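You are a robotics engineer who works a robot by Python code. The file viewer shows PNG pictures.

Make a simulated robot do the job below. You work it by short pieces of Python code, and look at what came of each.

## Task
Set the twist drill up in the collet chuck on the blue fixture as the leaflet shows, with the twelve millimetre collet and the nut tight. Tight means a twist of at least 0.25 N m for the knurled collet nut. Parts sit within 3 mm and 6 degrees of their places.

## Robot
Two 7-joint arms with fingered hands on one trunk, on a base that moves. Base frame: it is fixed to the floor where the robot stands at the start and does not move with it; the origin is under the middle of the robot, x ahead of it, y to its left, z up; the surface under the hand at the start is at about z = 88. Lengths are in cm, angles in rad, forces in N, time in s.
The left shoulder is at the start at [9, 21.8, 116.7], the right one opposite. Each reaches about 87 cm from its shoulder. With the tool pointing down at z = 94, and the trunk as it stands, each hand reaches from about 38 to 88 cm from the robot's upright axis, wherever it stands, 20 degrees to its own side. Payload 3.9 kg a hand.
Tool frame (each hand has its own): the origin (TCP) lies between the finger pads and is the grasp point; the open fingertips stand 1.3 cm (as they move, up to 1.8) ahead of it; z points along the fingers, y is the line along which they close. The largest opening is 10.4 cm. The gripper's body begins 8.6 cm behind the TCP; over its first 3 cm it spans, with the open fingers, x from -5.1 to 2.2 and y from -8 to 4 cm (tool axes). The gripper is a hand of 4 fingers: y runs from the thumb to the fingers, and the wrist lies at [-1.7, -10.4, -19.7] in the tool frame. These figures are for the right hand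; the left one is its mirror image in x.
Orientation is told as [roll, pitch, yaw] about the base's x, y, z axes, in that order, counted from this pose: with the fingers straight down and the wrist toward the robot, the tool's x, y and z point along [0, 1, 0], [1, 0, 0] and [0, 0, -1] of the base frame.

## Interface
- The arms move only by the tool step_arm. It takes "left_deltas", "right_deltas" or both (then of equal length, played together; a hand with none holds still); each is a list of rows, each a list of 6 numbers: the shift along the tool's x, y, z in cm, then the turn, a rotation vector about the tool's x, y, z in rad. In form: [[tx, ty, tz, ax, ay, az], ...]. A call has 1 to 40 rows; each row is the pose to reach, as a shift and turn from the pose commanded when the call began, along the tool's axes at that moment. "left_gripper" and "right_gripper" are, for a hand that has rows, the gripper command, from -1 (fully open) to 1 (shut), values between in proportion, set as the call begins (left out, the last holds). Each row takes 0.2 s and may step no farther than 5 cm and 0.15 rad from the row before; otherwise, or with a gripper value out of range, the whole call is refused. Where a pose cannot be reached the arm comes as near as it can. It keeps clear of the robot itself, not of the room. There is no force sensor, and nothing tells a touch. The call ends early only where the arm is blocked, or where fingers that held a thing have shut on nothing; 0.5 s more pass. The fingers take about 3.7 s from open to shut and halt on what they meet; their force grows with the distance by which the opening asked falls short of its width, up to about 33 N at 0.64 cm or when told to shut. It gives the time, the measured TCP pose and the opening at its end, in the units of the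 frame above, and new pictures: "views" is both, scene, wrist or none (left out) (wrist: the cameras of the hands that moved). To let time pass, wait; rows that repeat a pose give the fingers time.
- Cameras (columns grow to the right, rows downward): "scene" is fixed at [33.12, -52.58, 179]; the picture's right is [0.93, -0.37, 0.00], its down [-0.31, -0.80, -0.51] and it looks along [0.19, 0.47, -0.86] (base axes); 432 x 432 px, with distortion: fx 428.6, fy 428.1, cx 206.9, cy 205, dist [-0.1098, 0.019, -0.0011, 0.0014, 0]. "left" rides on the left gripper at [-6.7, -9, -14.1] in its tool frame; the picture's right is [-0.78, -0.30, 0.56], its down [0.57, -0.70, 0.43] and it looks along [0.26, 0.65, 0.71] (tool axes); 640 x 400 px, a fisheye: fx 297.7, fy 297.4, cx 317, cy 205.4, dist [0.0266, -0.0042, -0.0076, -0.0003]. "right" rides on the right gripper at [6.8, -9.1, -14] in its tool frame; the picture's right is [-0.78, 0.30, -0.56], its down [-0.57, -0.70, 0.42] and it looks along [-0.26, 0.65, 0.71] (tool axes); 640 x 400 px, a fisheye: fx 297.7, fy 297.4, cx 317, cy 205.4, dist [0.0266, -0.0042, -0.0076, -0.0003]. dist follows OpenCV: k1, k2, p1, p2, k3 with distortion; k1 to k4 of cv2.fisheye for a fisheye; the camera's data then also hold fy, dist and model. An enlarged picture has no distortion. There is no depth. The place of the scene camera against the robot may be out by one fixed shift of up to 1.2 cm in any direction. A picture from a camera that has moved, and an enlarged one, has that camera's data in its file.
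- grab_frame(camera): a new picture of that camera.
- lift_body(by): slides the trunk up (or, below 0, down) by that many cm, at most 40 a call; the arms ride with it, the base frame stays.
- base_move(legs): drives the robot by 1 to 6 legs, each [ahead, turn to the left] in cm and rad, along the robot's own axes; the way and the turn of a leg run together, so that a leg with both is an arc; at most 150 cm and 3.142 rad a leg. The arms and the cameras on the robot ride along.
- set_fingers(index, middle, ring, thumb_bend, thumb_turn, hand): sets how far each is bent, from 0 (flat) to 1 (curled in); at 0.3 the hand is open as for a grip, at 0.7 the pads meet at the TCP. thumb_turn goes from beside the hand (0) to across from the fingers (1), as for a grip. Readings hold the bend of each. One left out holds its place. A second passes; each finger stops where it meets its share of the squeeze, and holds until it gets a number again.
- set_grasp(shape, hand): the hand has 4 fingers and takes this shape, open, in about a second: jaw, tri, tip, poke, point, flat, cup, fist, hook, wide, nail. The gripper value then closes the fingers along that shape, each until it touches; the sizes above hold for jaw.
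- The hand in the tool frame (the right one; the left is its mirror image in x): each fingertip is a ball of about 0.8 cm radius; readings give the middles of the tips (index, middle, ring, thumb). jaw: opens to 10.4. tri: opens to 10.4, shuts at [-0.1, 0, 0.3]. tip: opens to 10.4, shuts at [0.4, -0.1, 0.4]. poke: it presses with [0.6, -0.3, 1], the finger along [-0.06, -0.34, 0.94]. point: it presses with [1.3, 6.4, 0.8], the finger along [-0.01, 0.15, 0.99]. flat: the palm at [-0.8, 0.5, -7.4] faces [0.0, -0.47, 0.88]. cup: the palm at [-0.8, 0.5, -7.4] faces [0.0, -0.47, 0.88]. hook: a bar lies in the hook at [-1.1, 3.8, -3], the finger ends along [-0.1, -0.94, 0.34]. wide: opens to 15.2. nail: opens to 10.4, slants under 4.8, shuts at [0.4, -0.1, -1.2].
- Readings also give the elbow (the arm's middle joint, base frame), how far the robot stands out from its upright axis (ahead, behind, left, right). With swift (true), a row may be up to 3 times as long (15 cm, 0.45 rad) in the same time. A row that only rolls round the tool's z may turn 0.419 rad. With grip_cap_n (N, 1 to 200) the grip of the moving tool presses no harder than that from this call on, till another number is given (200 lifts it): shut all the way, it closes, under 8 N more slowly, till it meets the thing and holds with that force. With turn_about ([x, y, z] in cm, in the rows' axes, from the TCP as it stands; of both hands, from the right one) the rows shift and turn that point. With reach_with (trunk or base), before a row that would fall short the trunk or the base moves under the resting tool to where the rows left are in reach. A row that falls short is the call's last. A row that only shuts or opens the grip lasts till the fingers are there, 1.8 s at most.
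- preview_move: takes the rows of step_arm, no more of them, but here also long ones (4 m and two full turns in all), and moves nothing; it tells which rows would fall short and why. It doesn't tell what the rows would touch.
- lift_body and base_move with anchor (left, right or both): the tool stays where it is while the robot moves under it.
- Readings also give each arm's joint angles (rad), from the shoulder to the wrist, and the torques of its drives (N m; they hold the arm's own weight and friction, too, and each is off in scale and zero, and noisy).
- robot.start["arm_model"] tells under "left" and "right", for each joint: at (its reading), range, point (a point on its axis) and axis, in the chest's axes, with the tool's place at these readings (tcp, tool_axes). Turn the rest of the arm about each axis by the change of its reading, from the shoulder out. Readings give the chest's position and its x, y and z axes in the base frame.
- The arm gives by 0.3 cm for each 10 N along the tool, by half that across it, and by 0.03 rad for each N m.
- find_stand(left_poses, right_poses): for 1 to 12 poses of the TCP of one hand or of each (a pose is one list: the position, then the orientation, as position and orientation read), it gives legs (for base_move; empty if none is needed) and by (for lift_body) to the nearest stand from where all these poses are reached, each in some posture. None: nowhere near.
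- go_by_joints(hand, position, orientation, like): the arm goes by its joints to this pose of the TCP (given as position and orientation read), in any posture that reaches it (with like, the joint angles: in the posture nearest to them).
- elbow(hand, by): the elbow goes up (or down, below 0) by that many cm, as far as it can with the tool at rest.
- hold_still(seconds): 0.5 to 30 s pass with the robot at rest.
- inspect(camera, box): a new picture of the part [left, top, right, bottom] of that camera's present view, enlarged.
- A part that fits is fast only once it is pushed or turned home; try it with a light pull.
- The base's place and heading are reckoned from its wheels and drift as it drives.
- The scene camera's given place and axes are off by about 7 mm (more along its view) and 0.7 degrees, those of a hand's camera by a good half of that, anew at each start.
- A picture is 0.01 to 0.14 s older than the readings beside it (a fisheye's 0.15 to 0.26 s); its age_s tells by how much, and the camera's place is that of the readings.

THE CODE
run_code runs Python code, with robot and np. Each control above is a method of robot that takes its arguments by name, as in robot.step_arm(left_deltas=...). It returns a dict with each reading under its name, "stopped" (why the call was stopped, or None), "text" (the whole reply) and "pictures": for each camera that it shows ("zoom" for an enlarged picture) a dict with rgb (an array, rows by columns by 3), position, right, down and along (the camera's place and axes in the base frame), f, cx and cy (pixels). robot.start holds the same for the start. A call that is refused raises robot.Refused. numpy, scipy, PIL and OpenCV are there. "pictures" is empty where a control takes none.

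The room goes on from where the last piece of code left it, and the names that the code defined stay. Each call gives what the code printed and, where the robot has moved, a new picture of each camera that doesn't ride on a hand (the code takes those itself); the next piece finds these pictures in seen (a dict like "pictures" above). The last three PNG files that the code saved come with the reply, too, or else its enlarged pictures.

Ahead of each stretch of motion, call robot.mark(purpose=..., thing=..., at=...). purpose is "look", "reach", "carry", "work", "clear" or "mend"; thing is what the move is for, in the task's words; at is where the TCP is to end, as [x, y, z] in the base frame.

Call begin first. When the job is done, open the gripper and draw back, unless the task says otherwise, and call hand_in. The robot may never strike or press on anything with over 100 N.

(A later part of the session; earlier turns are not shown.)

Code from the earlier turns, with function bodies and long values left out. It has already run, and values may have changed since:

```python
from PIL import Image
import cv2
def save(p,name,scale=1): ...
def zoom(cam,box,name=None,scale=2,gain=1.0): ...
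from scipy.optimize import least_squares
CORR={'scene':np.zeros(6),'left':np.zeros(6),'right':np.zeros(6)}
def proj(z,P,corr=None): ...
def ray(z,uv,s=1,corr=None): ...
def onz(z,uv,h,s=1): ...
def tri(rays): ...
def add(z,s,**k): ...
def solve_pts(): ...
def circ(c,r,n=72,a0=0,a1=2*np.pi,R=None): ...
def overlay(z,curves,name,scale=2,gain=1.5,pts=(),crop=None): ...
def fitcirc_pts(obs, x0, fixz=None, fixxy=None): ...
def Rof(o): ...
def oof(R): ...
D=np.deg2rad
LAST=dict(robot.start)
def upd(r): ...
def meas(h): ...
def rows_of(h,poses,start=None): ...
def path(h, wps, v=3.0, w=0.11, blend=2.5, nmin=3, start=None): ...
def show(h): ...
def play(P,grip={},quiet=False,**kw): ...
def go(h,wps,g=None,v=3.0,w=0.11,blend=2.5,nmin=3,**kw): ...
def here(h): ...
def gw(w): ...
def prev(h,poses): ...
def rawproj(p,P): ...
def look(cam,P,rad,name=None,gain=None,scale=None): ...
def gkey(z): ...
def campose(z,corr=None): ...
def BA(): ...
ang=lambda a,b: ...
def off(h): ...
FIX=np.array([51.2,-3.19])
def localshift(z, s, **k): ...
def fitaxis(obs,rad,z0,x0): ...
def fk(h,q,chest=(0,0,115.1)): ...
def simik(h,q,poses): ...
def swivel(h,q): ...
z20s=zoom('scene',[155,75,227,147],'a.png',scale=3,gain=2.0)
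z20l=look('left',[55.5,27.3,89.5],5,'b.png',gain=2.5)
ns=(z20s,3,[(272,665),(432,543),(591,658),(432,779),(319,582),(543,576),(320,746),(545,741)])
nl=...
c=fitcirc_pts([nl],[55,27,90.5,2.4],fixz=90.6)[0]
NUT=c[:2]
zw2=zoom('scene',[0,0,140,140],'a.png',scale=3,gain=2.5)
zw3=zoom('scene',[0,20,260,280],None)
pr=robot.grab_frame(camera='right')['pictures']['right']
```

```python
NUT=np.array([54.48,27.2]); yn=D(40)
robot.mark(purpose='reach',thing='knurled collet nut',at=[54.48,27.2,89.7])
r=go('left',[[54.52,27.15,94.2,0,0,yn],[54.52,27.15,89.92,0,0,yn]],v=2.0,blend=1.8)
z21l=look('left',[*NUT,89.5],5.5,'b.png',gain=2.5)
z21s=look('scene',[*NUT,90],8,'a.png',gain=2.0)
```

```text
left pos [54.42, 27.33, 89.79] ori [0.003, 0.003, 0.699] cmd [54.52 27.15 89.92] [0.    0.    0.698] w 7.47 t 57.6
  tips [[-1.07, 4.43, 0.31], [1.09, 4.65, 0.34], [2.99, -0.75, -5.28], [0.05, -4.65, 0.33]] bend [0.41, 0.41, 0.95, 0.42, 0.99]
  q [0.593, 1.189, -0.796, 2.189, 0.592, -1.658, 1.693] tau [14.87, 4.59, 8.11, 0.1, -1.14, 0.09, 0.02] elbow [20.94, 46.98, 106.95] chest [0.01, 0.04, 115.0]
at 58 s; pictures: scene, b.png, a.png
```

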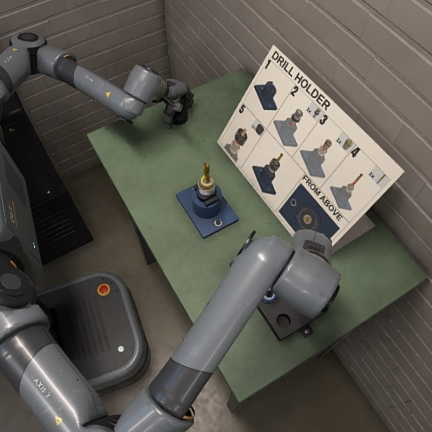

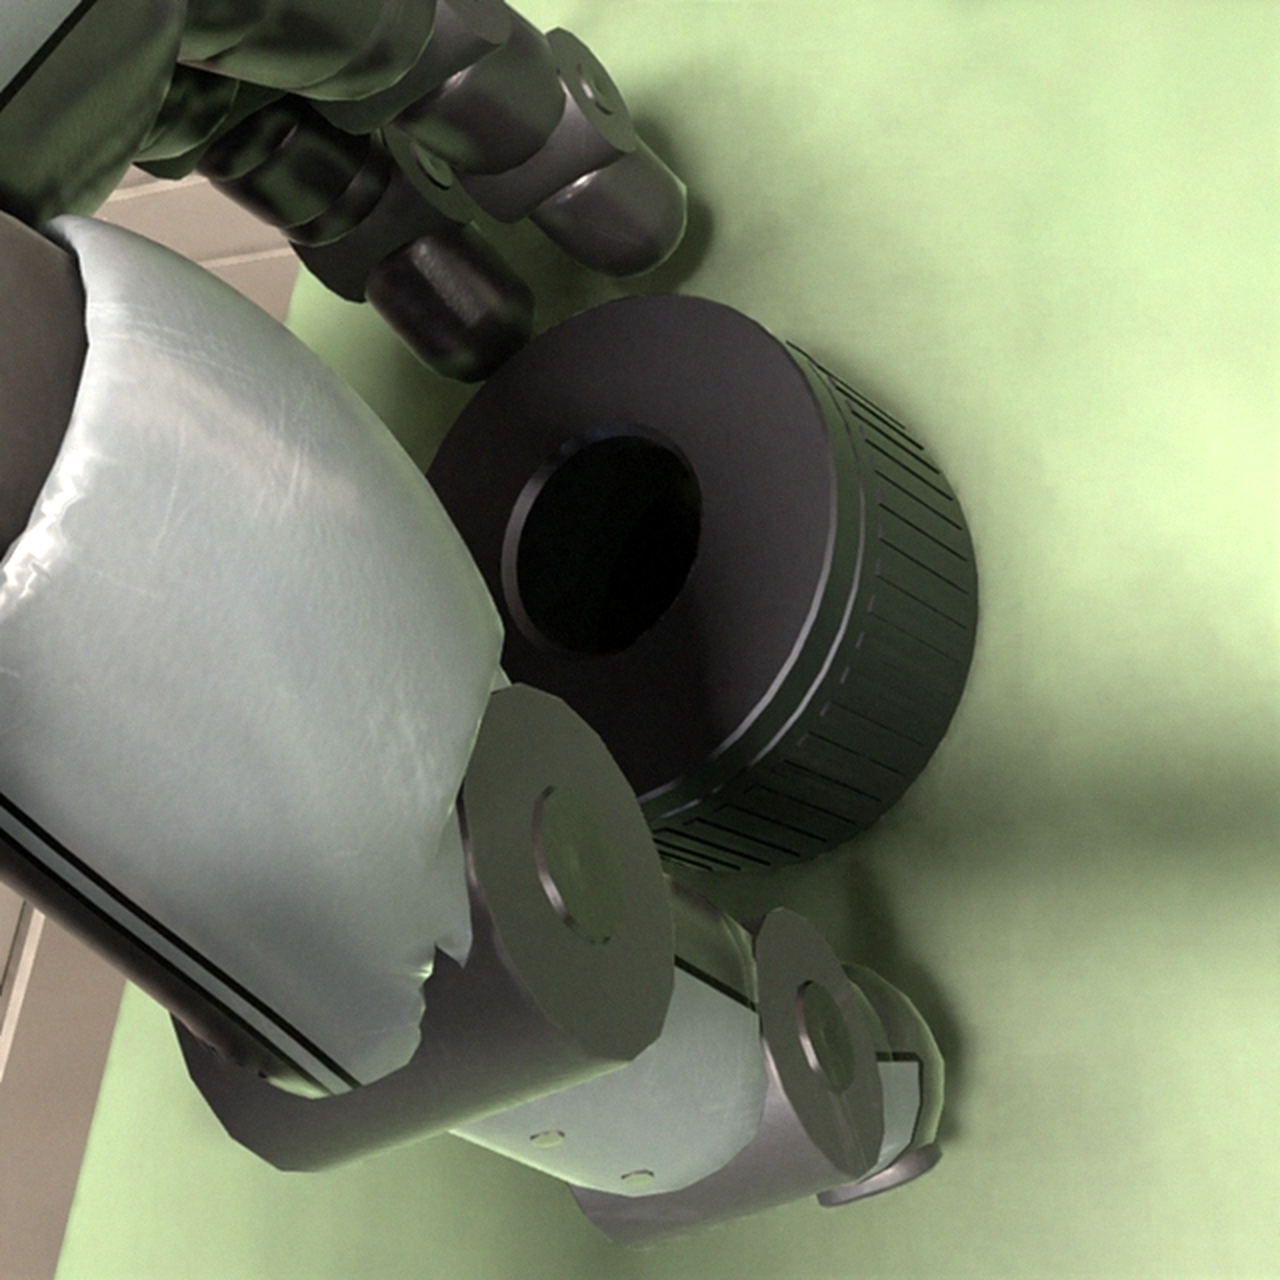

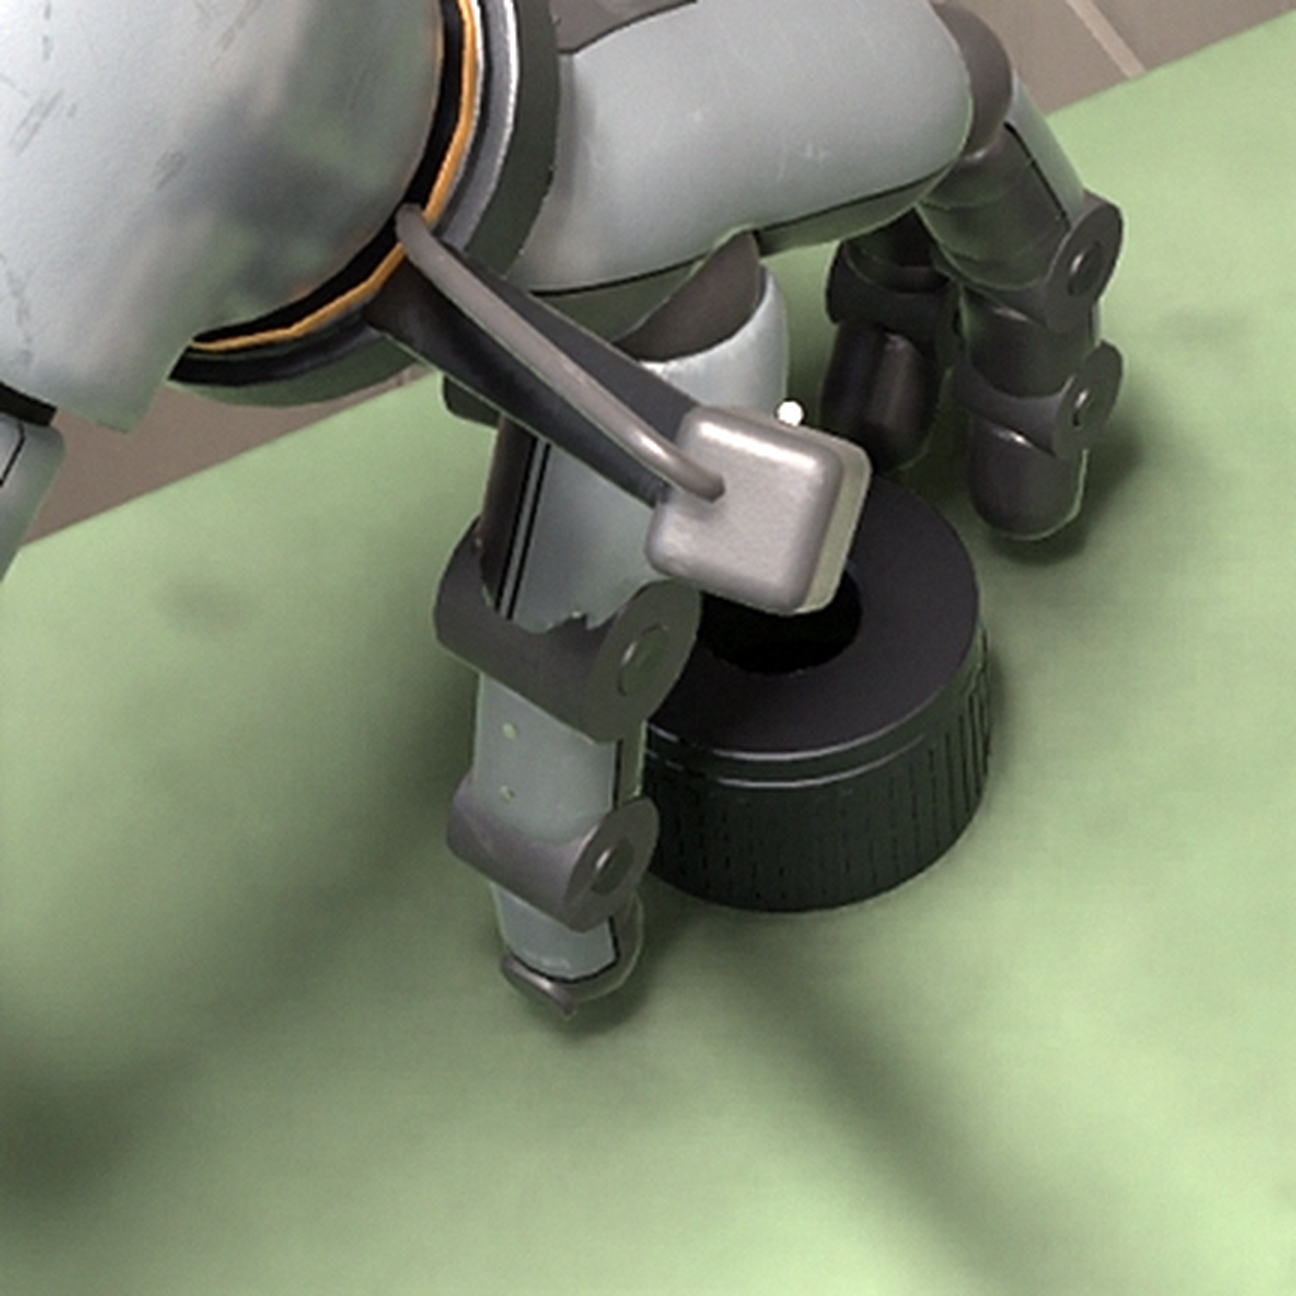

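```python
r=play({'left':[here('left')]},{'left':1},grip_cap_n=20)
z22l=look('left',[*NUT,89.5],5,'b.png',gain=3)
for y0 in (0,10,20):
    poses=[[*NUT,110,0,0,D(20)],[*FIX,110,0,0,D(y0)],[*FIX,100.5,0,0,D(y0)]]+[[*FIX,100.5,0,0,D(y)] for y in range(y0-10,-201,-10)]
    print(y0,[(i+1,int(round(np.degrees(p[5])))) for i,p in enumerate(poses)]); print(prev('left',poses).split('\n')[0])
```

```text
left pos [54.42, 27.33, 89.83] ori [0.003, 0.001, 0.699] cmd [54.52 27.15 89.92] [0.    0.    0.698] w 4.01 t 59.7
  tips [[-0.93, 2.93, 0.34], [1.04, 2.61, 0.38], [3.04, -0.69, -5.91], [-0.03, -2.94, 0.34]] bend [0.54, 0.55, 0.98, 0.56, 1.0]
  q [0.593, 1.189, -0.794, 2.189, 0.592, -1.658, 1.693] tau [14.23, 5.42, 8.24, 0.49, -1.22, 0.19, 0.07] elbow [20.94, 46.98, 106.95] chest [-0.0, 0.04, 115.0]
0 [(1, 20), (2, 0), (3, 0), (4, -10), (5, -20), (6, -30), (7, -40), (8, -50), (9, -60), (10, -70), (11, -80), (12, -90), (13, -100), (14, -110), (15, -120), (16, -130), (17, -140), (18, -150), (19, -160), (20, -170), (21, -180), (22, -190), (23, -200)]
left hand would fall short: row 18, 19, 20, 21, 22, 23 (row 18: the arm would meet the robot's body; short by 0.0 cm and 1.745 rad; another posture of the arm reaches the last pose; with reach_with the robot looks for a place from which the rows are in reach)
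10 [(1, 20), (2, 10), (3, 10), (4, 0), (5, -10), (6, -20), (7, -30), (8, -40), (9, -50), (10, -60), (11, -70), (12, -80), (13, -90), (14, -100), (15, -110), (16, -120), (17, -130), (18, -140), (19, -150), (20, -160), (21, -170), (22, -180), (23, -190), (24, -200)]
left hand would fall short: row 19, 20, 21, 22, 23, 24 (row 19: the arm would meet the robot's body; short by 0.1 cm and 1.728 rad; another posture of the arm reaches the last pose; with reach_with the robot looks for a place from which the rows are in reach)
20 [(1, 20), (2, 20), (3, 20), (4, 10), (5, 0), (6, -10), (7, -20), (8, -30), (9, -40), (10, -50), (11, -60), (12, -70), (13, -80), (14, -90), (15, -100), (16, -110), (17, -120), (18, -130), (19, -140), (20, -150), (21, -160), (22, -170), (23, -180), (24, -190), (25, -200)]
left hand would fall short: row 20, 21, 22, 23, 24, 25 (row 20: the arm would meet the robot's body; short by 0.0 cm and 1.728 rad; another posture of the arm reaches the last pose; with reach_with the robot looks for a place from which the rows are in reach)
at 60 s; pictures: scene, b.png
```

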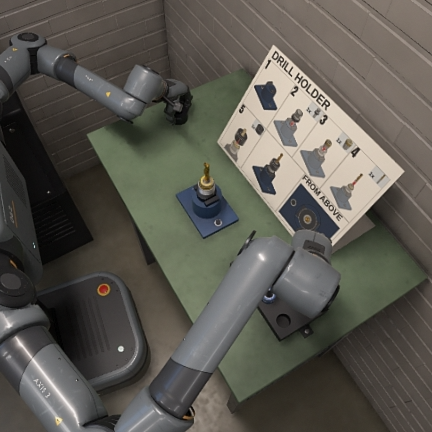

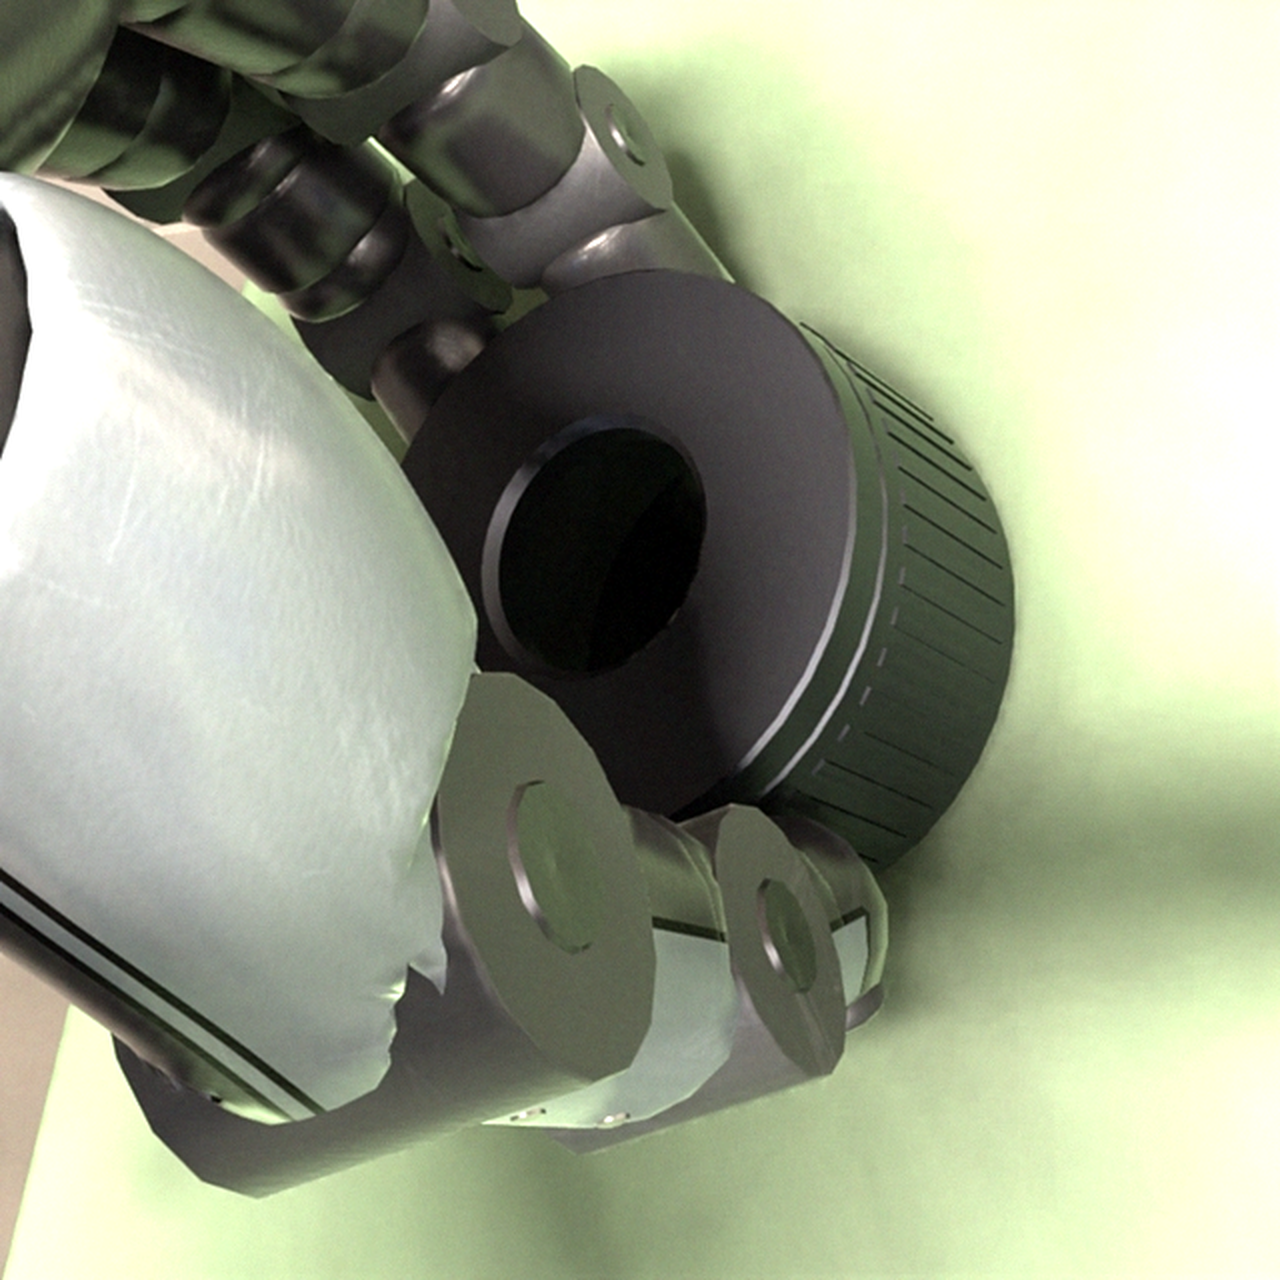

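```python
def circum(h):
    T=np.array(LAST[h+'_fingertips'])[[0,1,3],:2]; c=np.linalg.solve(2*(T[1:]-T[0]),(T[1:]**2).sum(1)-(T[0]**2).sum()); return c,np.linalg.norm(T[0]-c)
print(circum('left'))
nl2=(z22l,2,[(402,460),(470,362),(560,292),(650,269),(740,284),(805,340),(848,440),(848,540),(820,650),(745,760)])
p,R=meas('left')
for h in (90.4,90.6,90.8):
    c,e=fitcirc_pts([nl2],[55,27,90.5,2.4],fixz=h); print(c,e,R.T@(c[:3]-p))
print(fitcirc_pts([nl2,nl],[55,27,90.5,2.4]))
nt=np.array([-0.25,0.02,0]); y0=D(10)
xy=np.array([51.17,-3.25])-(Rof([0,0,y0])@nt)[:2]; print(xy)
robot.mark(purpose='carry',thing='knurled collet nut',at=[float(xy[0]),float(xy[1]),100.5])
P=path('left',[[54.52,27.15,110.2,0,0,D(25)],[*xy,110.2,0,0,y0],[*xy,107.4,0,0,y0]],v=3.2,blend=[11,1.5])
print(len(P),prev('left',P).split('\n')[0],np.min([q[5] for q,e in simik('left',LAST['left_joint angles'],P)]))
r=play({'left':P})
```

```text
(array([-0.394,  0.008]), np.float64(2.970583056993309))
[54.568 27.089 90.4    2.49 ] 0.010125140859856191 [-0.278 -0.042 -0.571]
[54.527 26.924 90.6    2.453] 0.009977255248204522 [-0.377 -0.18  -0.771]
[54.486 26.759 90.8    2.417] 0.009829403157775926 [-0.477 -0.317 -0.971]
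(array([54.401, 27.237, 90.436,  2.556]), np.float64(0.10758855680791782))
[51.107 -3.007]
18 every row is in reach -2.013986682843138
left pos [50.9, -2.85, 107.35] ori [-0.004, 0.001, 0.176] cmd [ 51.107  -3.007 107.4  ] [0.    0.    0.175] w 3.9 t 63.8
  tips [[-0.93, 2.93, 0.34], [1.04, 2.61, 0.38], [3.01, -0.35, -6.44], [-0.03, -2.94, 0.34]] bend [0.54, 0.56, 1.0, 0.58, 1.0]
  q [1.595, 0.778, -1.185, 2.117, 1.141, -1.758, 1.782] tau [17.99, 2.98, 9.27, -3.57, -1.4, 0.06, 0.08] elbow [35.96, 31.58, 121.99] chest [0.03, 0.01, 114.95]
at 64 s; pictures: scene
```

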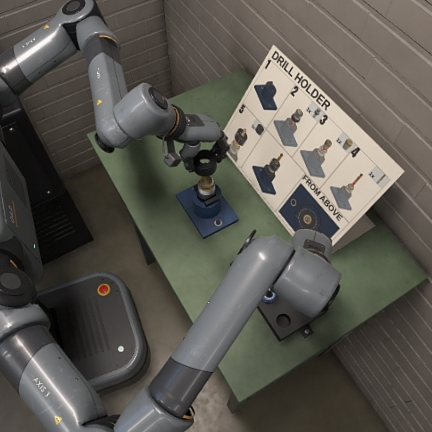

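```python
z23s=look('scene',[*FIX,104],6,'a.png',gain=2.0)
z23l=look('left',[*FIX,105],5.5,'b.png',gain=2.5)
z23r=look('right',[*FIX,102],6,'c.png',gain=3)
```

```text
at 64 s; pictures: a.png, b.png, c.png
```

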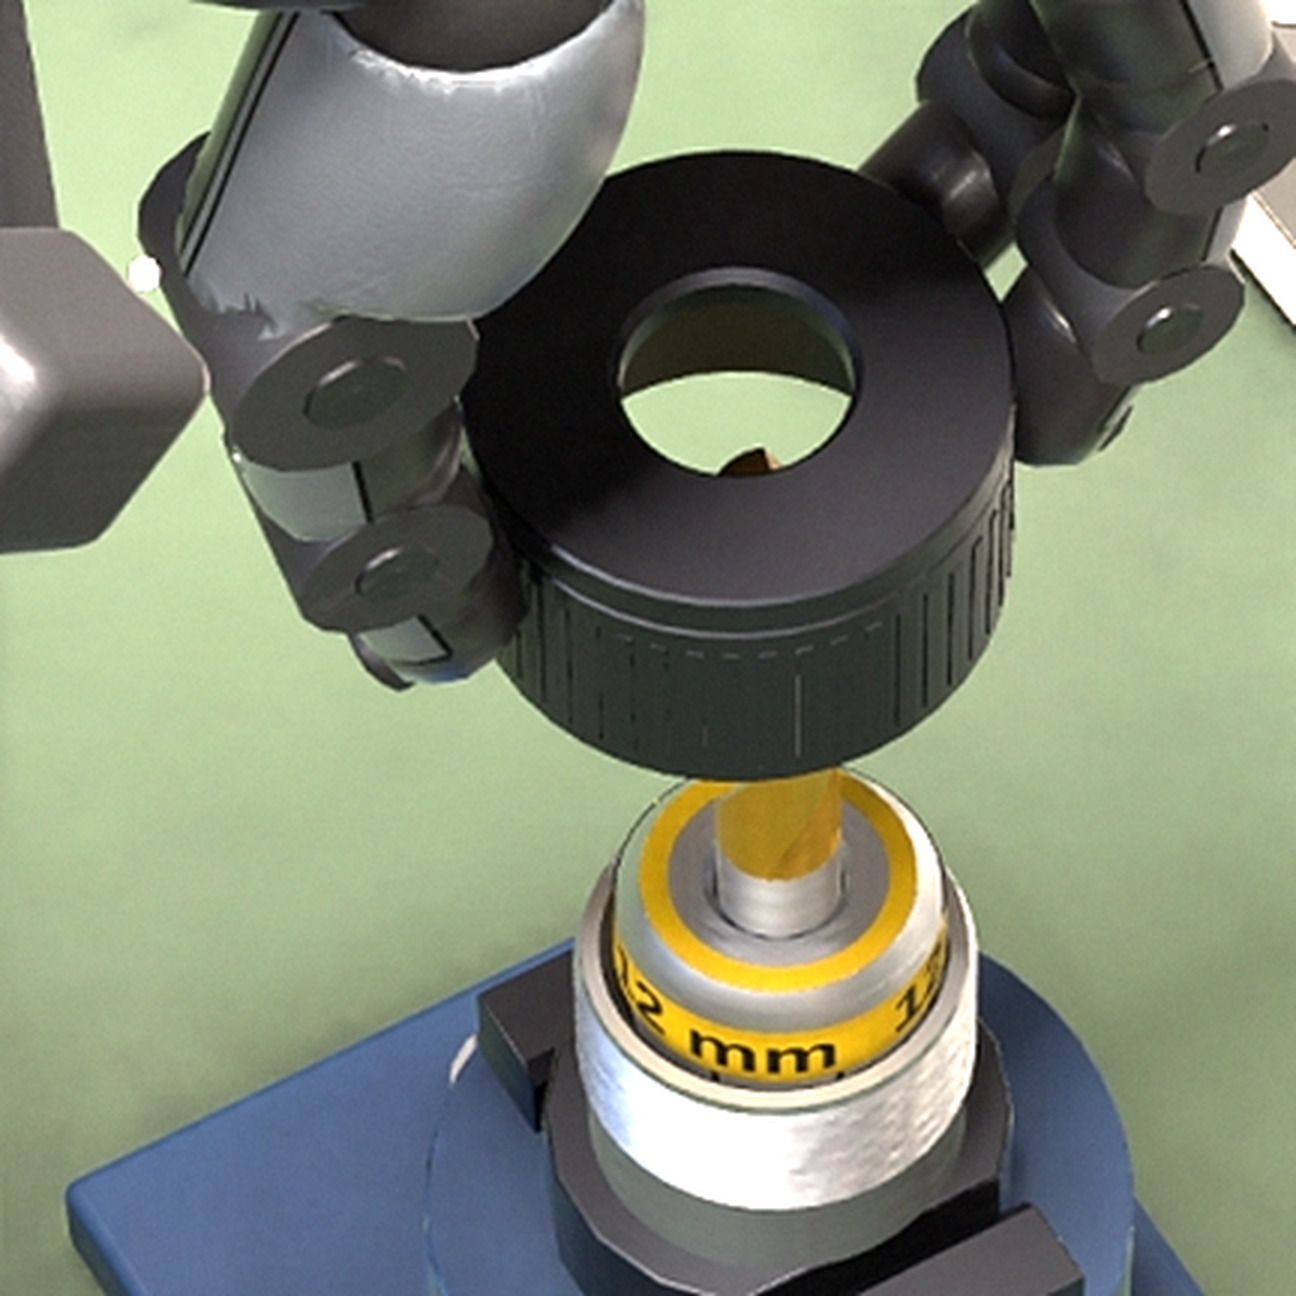

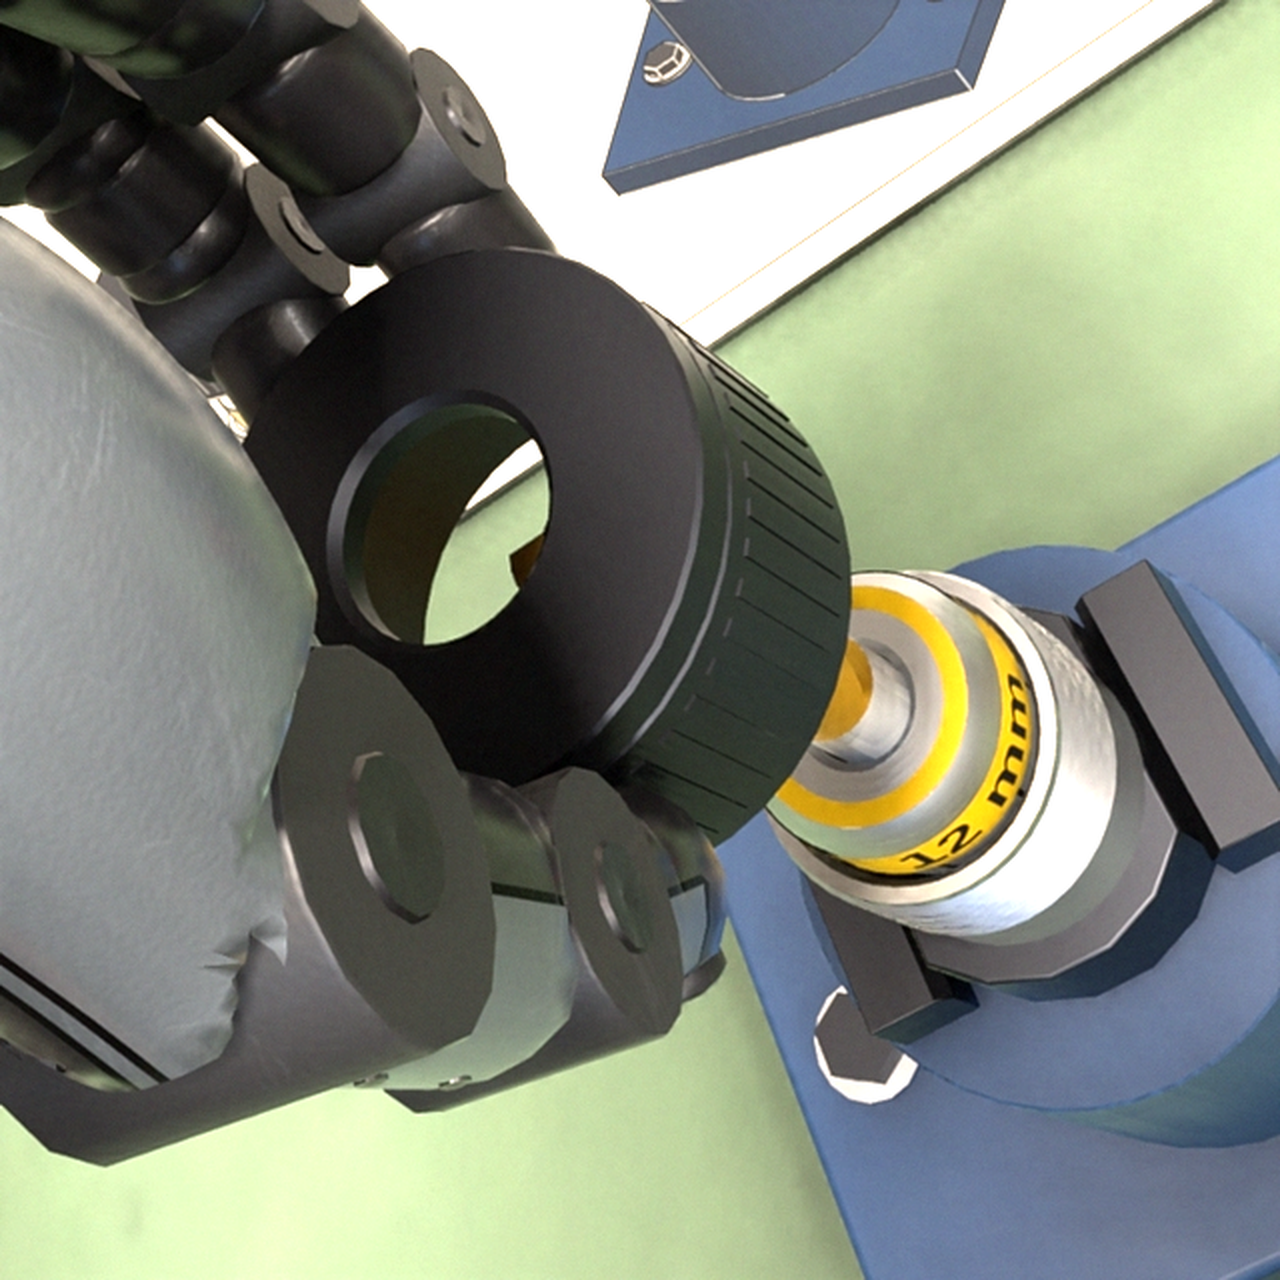

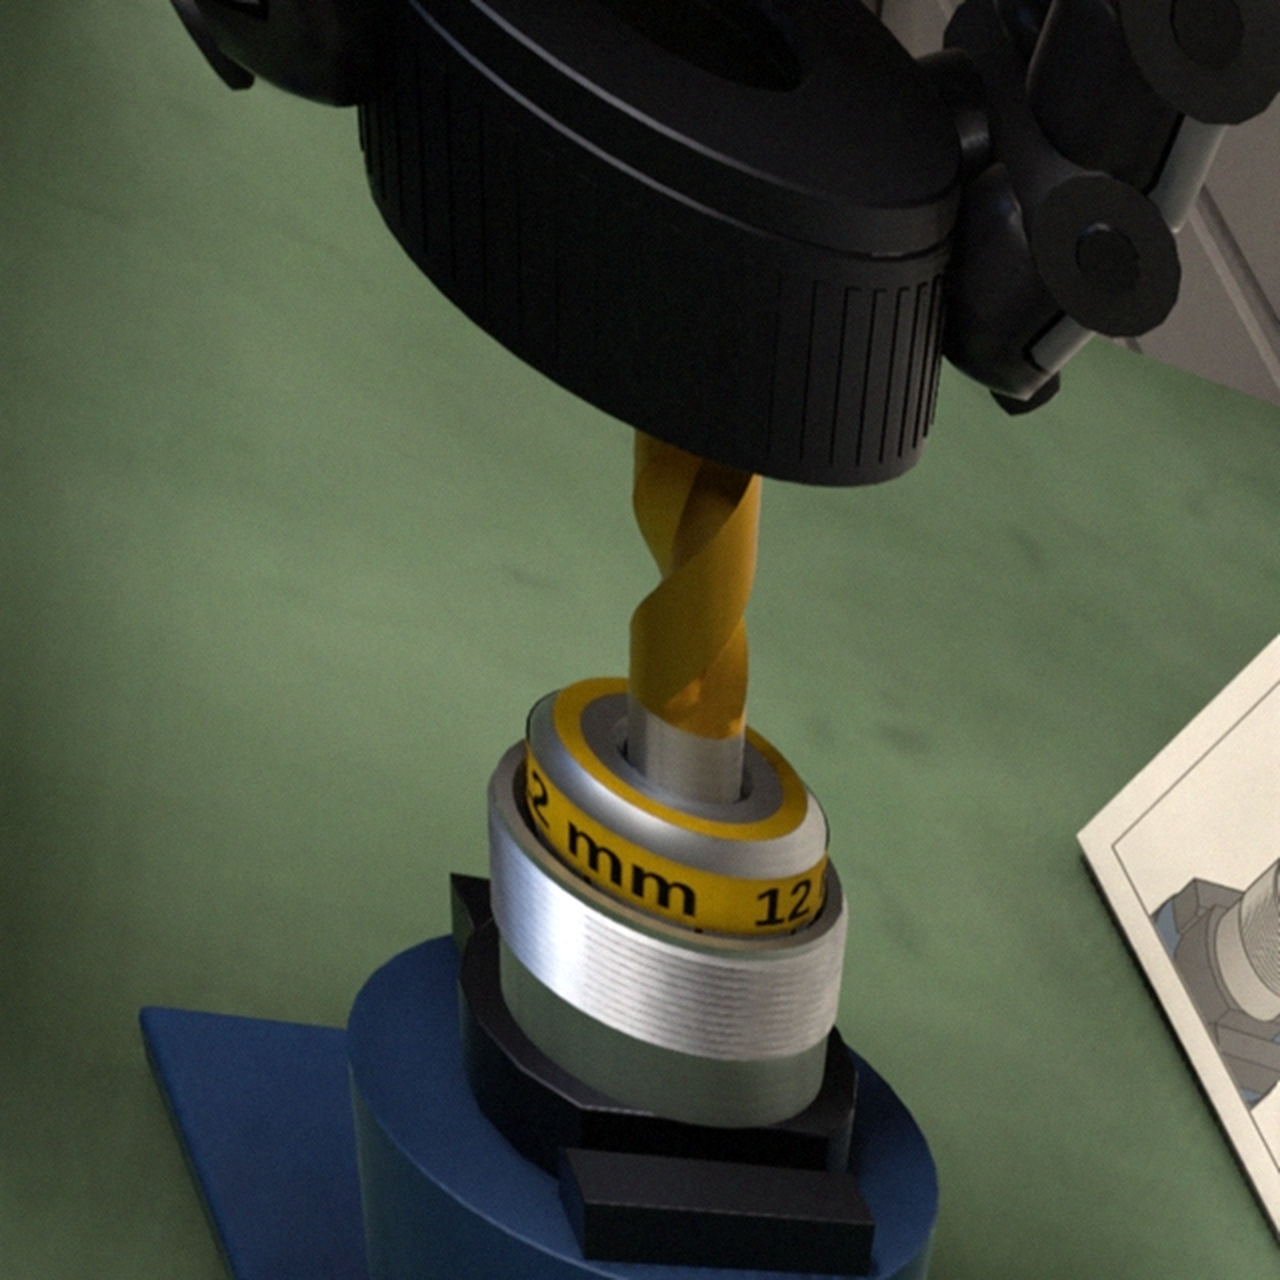

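```python
def fitrings(rings,x0,tilt=True):
    # rings: list of (dz,radius or None,[(z,s,[uv..])..]); common axis
    nr=len(rings)
    def f(x):
        a=np.array([x[3],x[4],1.]) if tilt else np.array([0,0,1.]); a/=np.linalg.norm(a); out=[]
        for i,(dz,rad,obs) in enumerate(rings):
            c=x[:3]+a*(dz+(x[5+nr+i] if i else 0))
            for z,s,L in obs:
                for uv in L:
                    p,d=ray(z,uv,s); X=p+d*((c-p)@a)/(d@a); out.append(np.linalg.norm(X-c)-x[5+i])
            out+=[(x[5+i]-rad)*0.3,x[5+nr+i]*0.1]
        return out+[x[3]*.01,x[4]*.01]
    r=least_squares(f,np.r_[x0,0,0,[r[1] for r in rings],np.zeros(nr)]); return r.x,np.std(r.fun)
add(z23l,2,Bof=(1148,561),Bif=(1084,598),Bin=(1221,850),Aon=(872,1033))
add(z23r,2,Aon=(450,873),Bin=(566,1148),Bif=(857,1172),Bon=(584,1205),Bof=(874,1220),Bobn=(585,1256),pNL=(143,1009))
s=BA(); print(CORR); P1=solve_pts()
top=[(z23s,3,[(735,150),(620,172),(860,175),(965,255),(1008,370),(965,500),(860,578),(735,603),(610,577),(520,515),(463,400)]),(z23l,2,[(245,440),(320,335),(420,265),(505,249),(590,268),(660,330),(697,430),(693,530),(660,640),(595,735)])]
hole=[(z23s,3,[(619,378),(735,281),(856,378),(737,477)]),(z23l,2,[(343,555),(470,404),(551,495),(425,645)])]
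bot=[(z23s,3,[(500,665),(580,735),(660,770),(745,780),(840,765),(930,718),(1000,620)]),(z23l,2,[(851,580),(830,700),(785,780),(730,835),(825,470)]),(z23r,2,[(375,205),(450,305),(560,385),(700,455),(830,486),(910,468)])]
print('nut',fitrings([(0,2.42,top),(-.1,1.05,hole),(-2.75,2.5,bot)],[51,-3,108]))
col=[(z23s,3,[(639,878),(917,878),(778,993),(680,958),(876,958),(680,797),(876,797)]),(z23l,2,[(865,586),(930,615),(967,700),(940,778),(850,828),(785,805)]),(z23r,2,[(553,715),(600,678),(590,785),(670,828),(740,840),(808,800),(780,750)])]
print('collet',fitrings([(0,1.35,col)],[51,-3,100],tilt=False)); print(fitrings([(0,1.35,col)],[51,-3,100]))
```

```text
{'scene': array([-0.541,  0.43 , -0.655, -0.001, -0.006,  0.001]), 'left': array([ 0.168,  0.134, -0.426,  0.006, -0.008,  0.002]), 'right': array([ 0.314,  0.03 ,  0.183, -0.003,  0.006,  0.002])}
nut (array([ 50.907,  -3.104, 107.918,  -0.015,  -0.03 ,   2.45 ,   1.057,   2.525,  -0.   ,   0.026,  -0.054]), np.float64(0.020227919202271145))
collet (array([51.228, -3.188, 99.785,  0.   ,  0.   ,  1.354,  0.   ]), np.float64(0.03348158040069641))
(array([51.223, -3.192, 99.803, -0.048, -0.03 ,  1.335,  0.   ]), np.float64(0.025445912566659446))
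at 64 s; pictures: none, as the robot has not moved
```

```python
def warp_to(za,zb):
    s=zb['f']/za['f']; M=np.array([[s,0,zb['cx']-s*za['cx']],[0,s,zb['cy']-s*za['cy']]]); return cv2.warpAffine(za['rgb'],M,zb['rgb'].shape[1::-1])
A=warp_to(z22l,z23l).mean(2); B=z23l['rgb'].mean(2)
Image.fromarray(np.clip(np.dstack([A,B,B])*5,0,255).astype('uint8')).resize((1280,1280)).save('c.png')
o=[0,0,y0]
r=play({'left':[[51.27,-3.08,107.15,*o],[51.38,-3.13,106.7,*o]]+[[51.39,-3.14,zz,*o] for zz in (106.0,105.1,104.2,103.3,102.5,101.9,101.55,101.4)]})
```

```text
left pos [51.3, -2.9, 101.53] ori [-0.004, 0.001, 0.176] cmd [ 51.39  -3.14 101.4 ] [0.    0.    0.175] w 3.9 t 66.0
  tips [[-0.93, 2.93, 0.34], [1.04, 2.61, 0.38], [3.01, -0.35, -6.44], [-0.03, -2.94, 0.34]] bend [0.54, 0.56, 1.0, 0.58, 1.0]
  q [1.522, 0.763, -1.295, 2.131, 1.016, -1.682, 1.831] tau [17.89, 2.14, 9.27, -3.01, -1.49, -0.01, 0.11] elbow [36.16, 31.7, 119.45] chest [0.03, 0.02, 114.9]
at 66 s; pictures: scene, c.png
```

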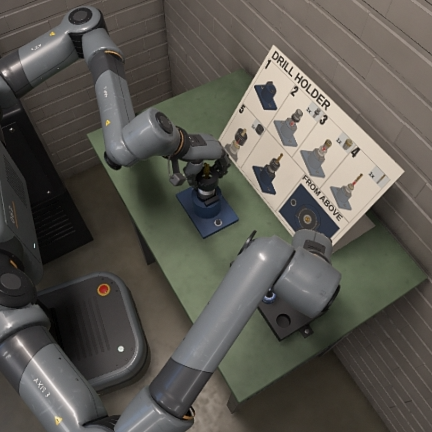

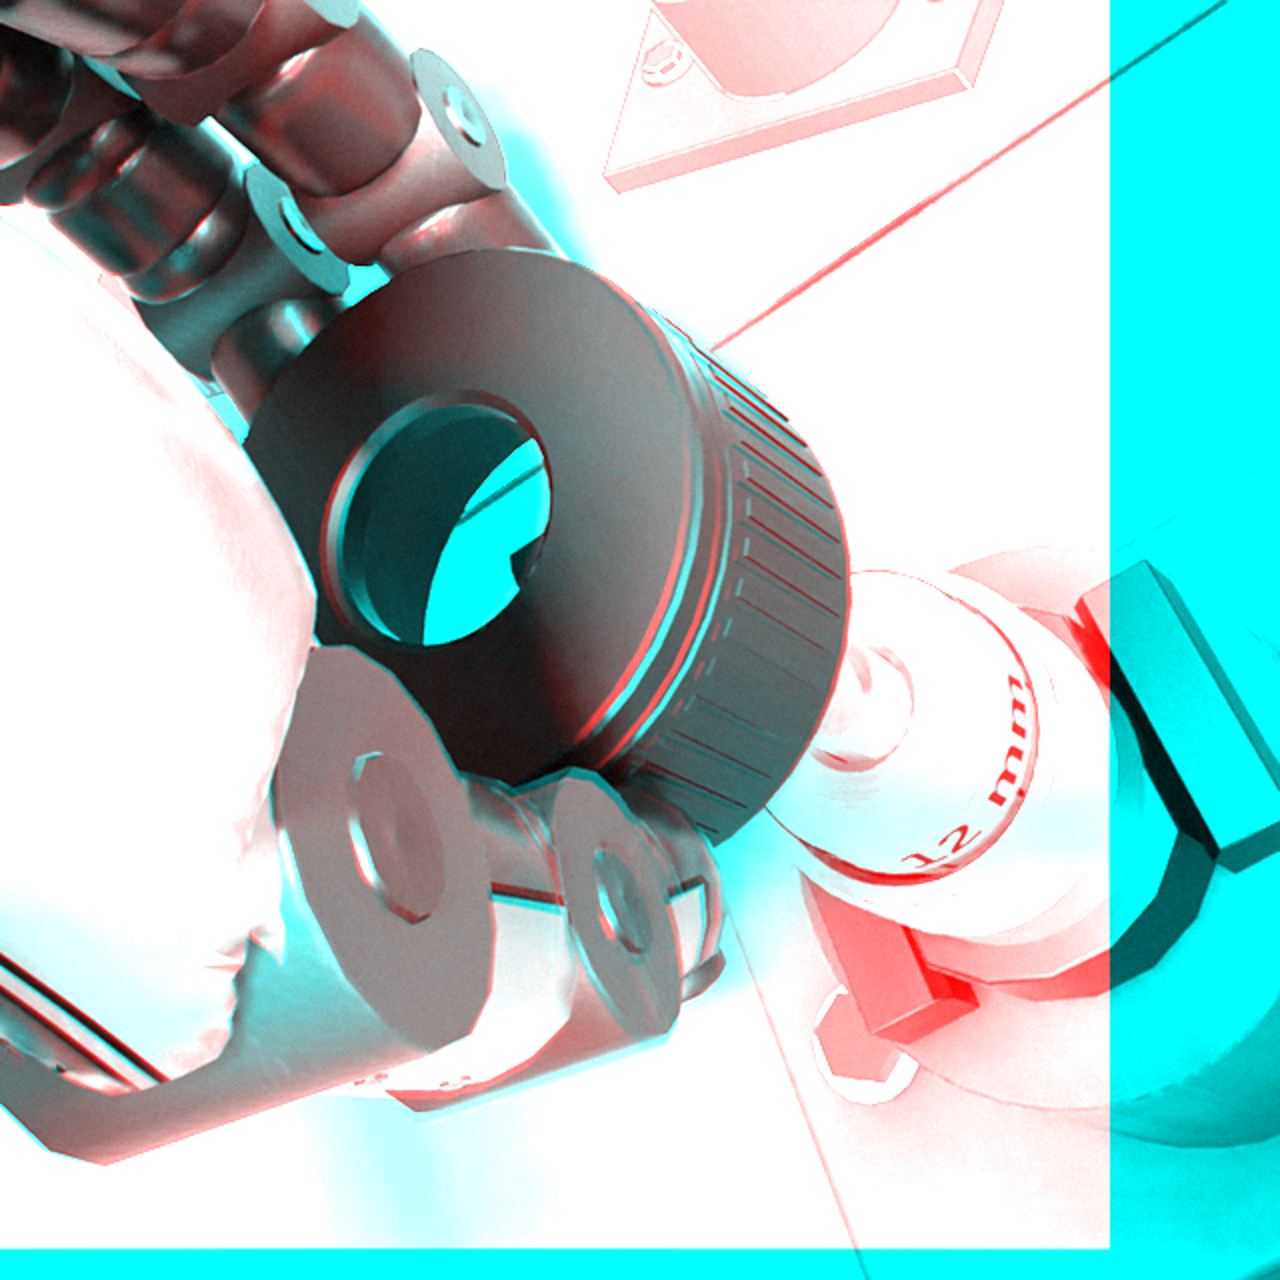

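```python
z24s=look('scene',[*FIX,100],6,'a.png',gain=2.0)
z24l=look('left',[*FIX,100],5.5,'b.png',gain=2.5)
z24r=look('right',[*FIX,100],5,'c.png',gain=3)
```

```text
at 66 s; pictures: a.png, b.png, c.png
```

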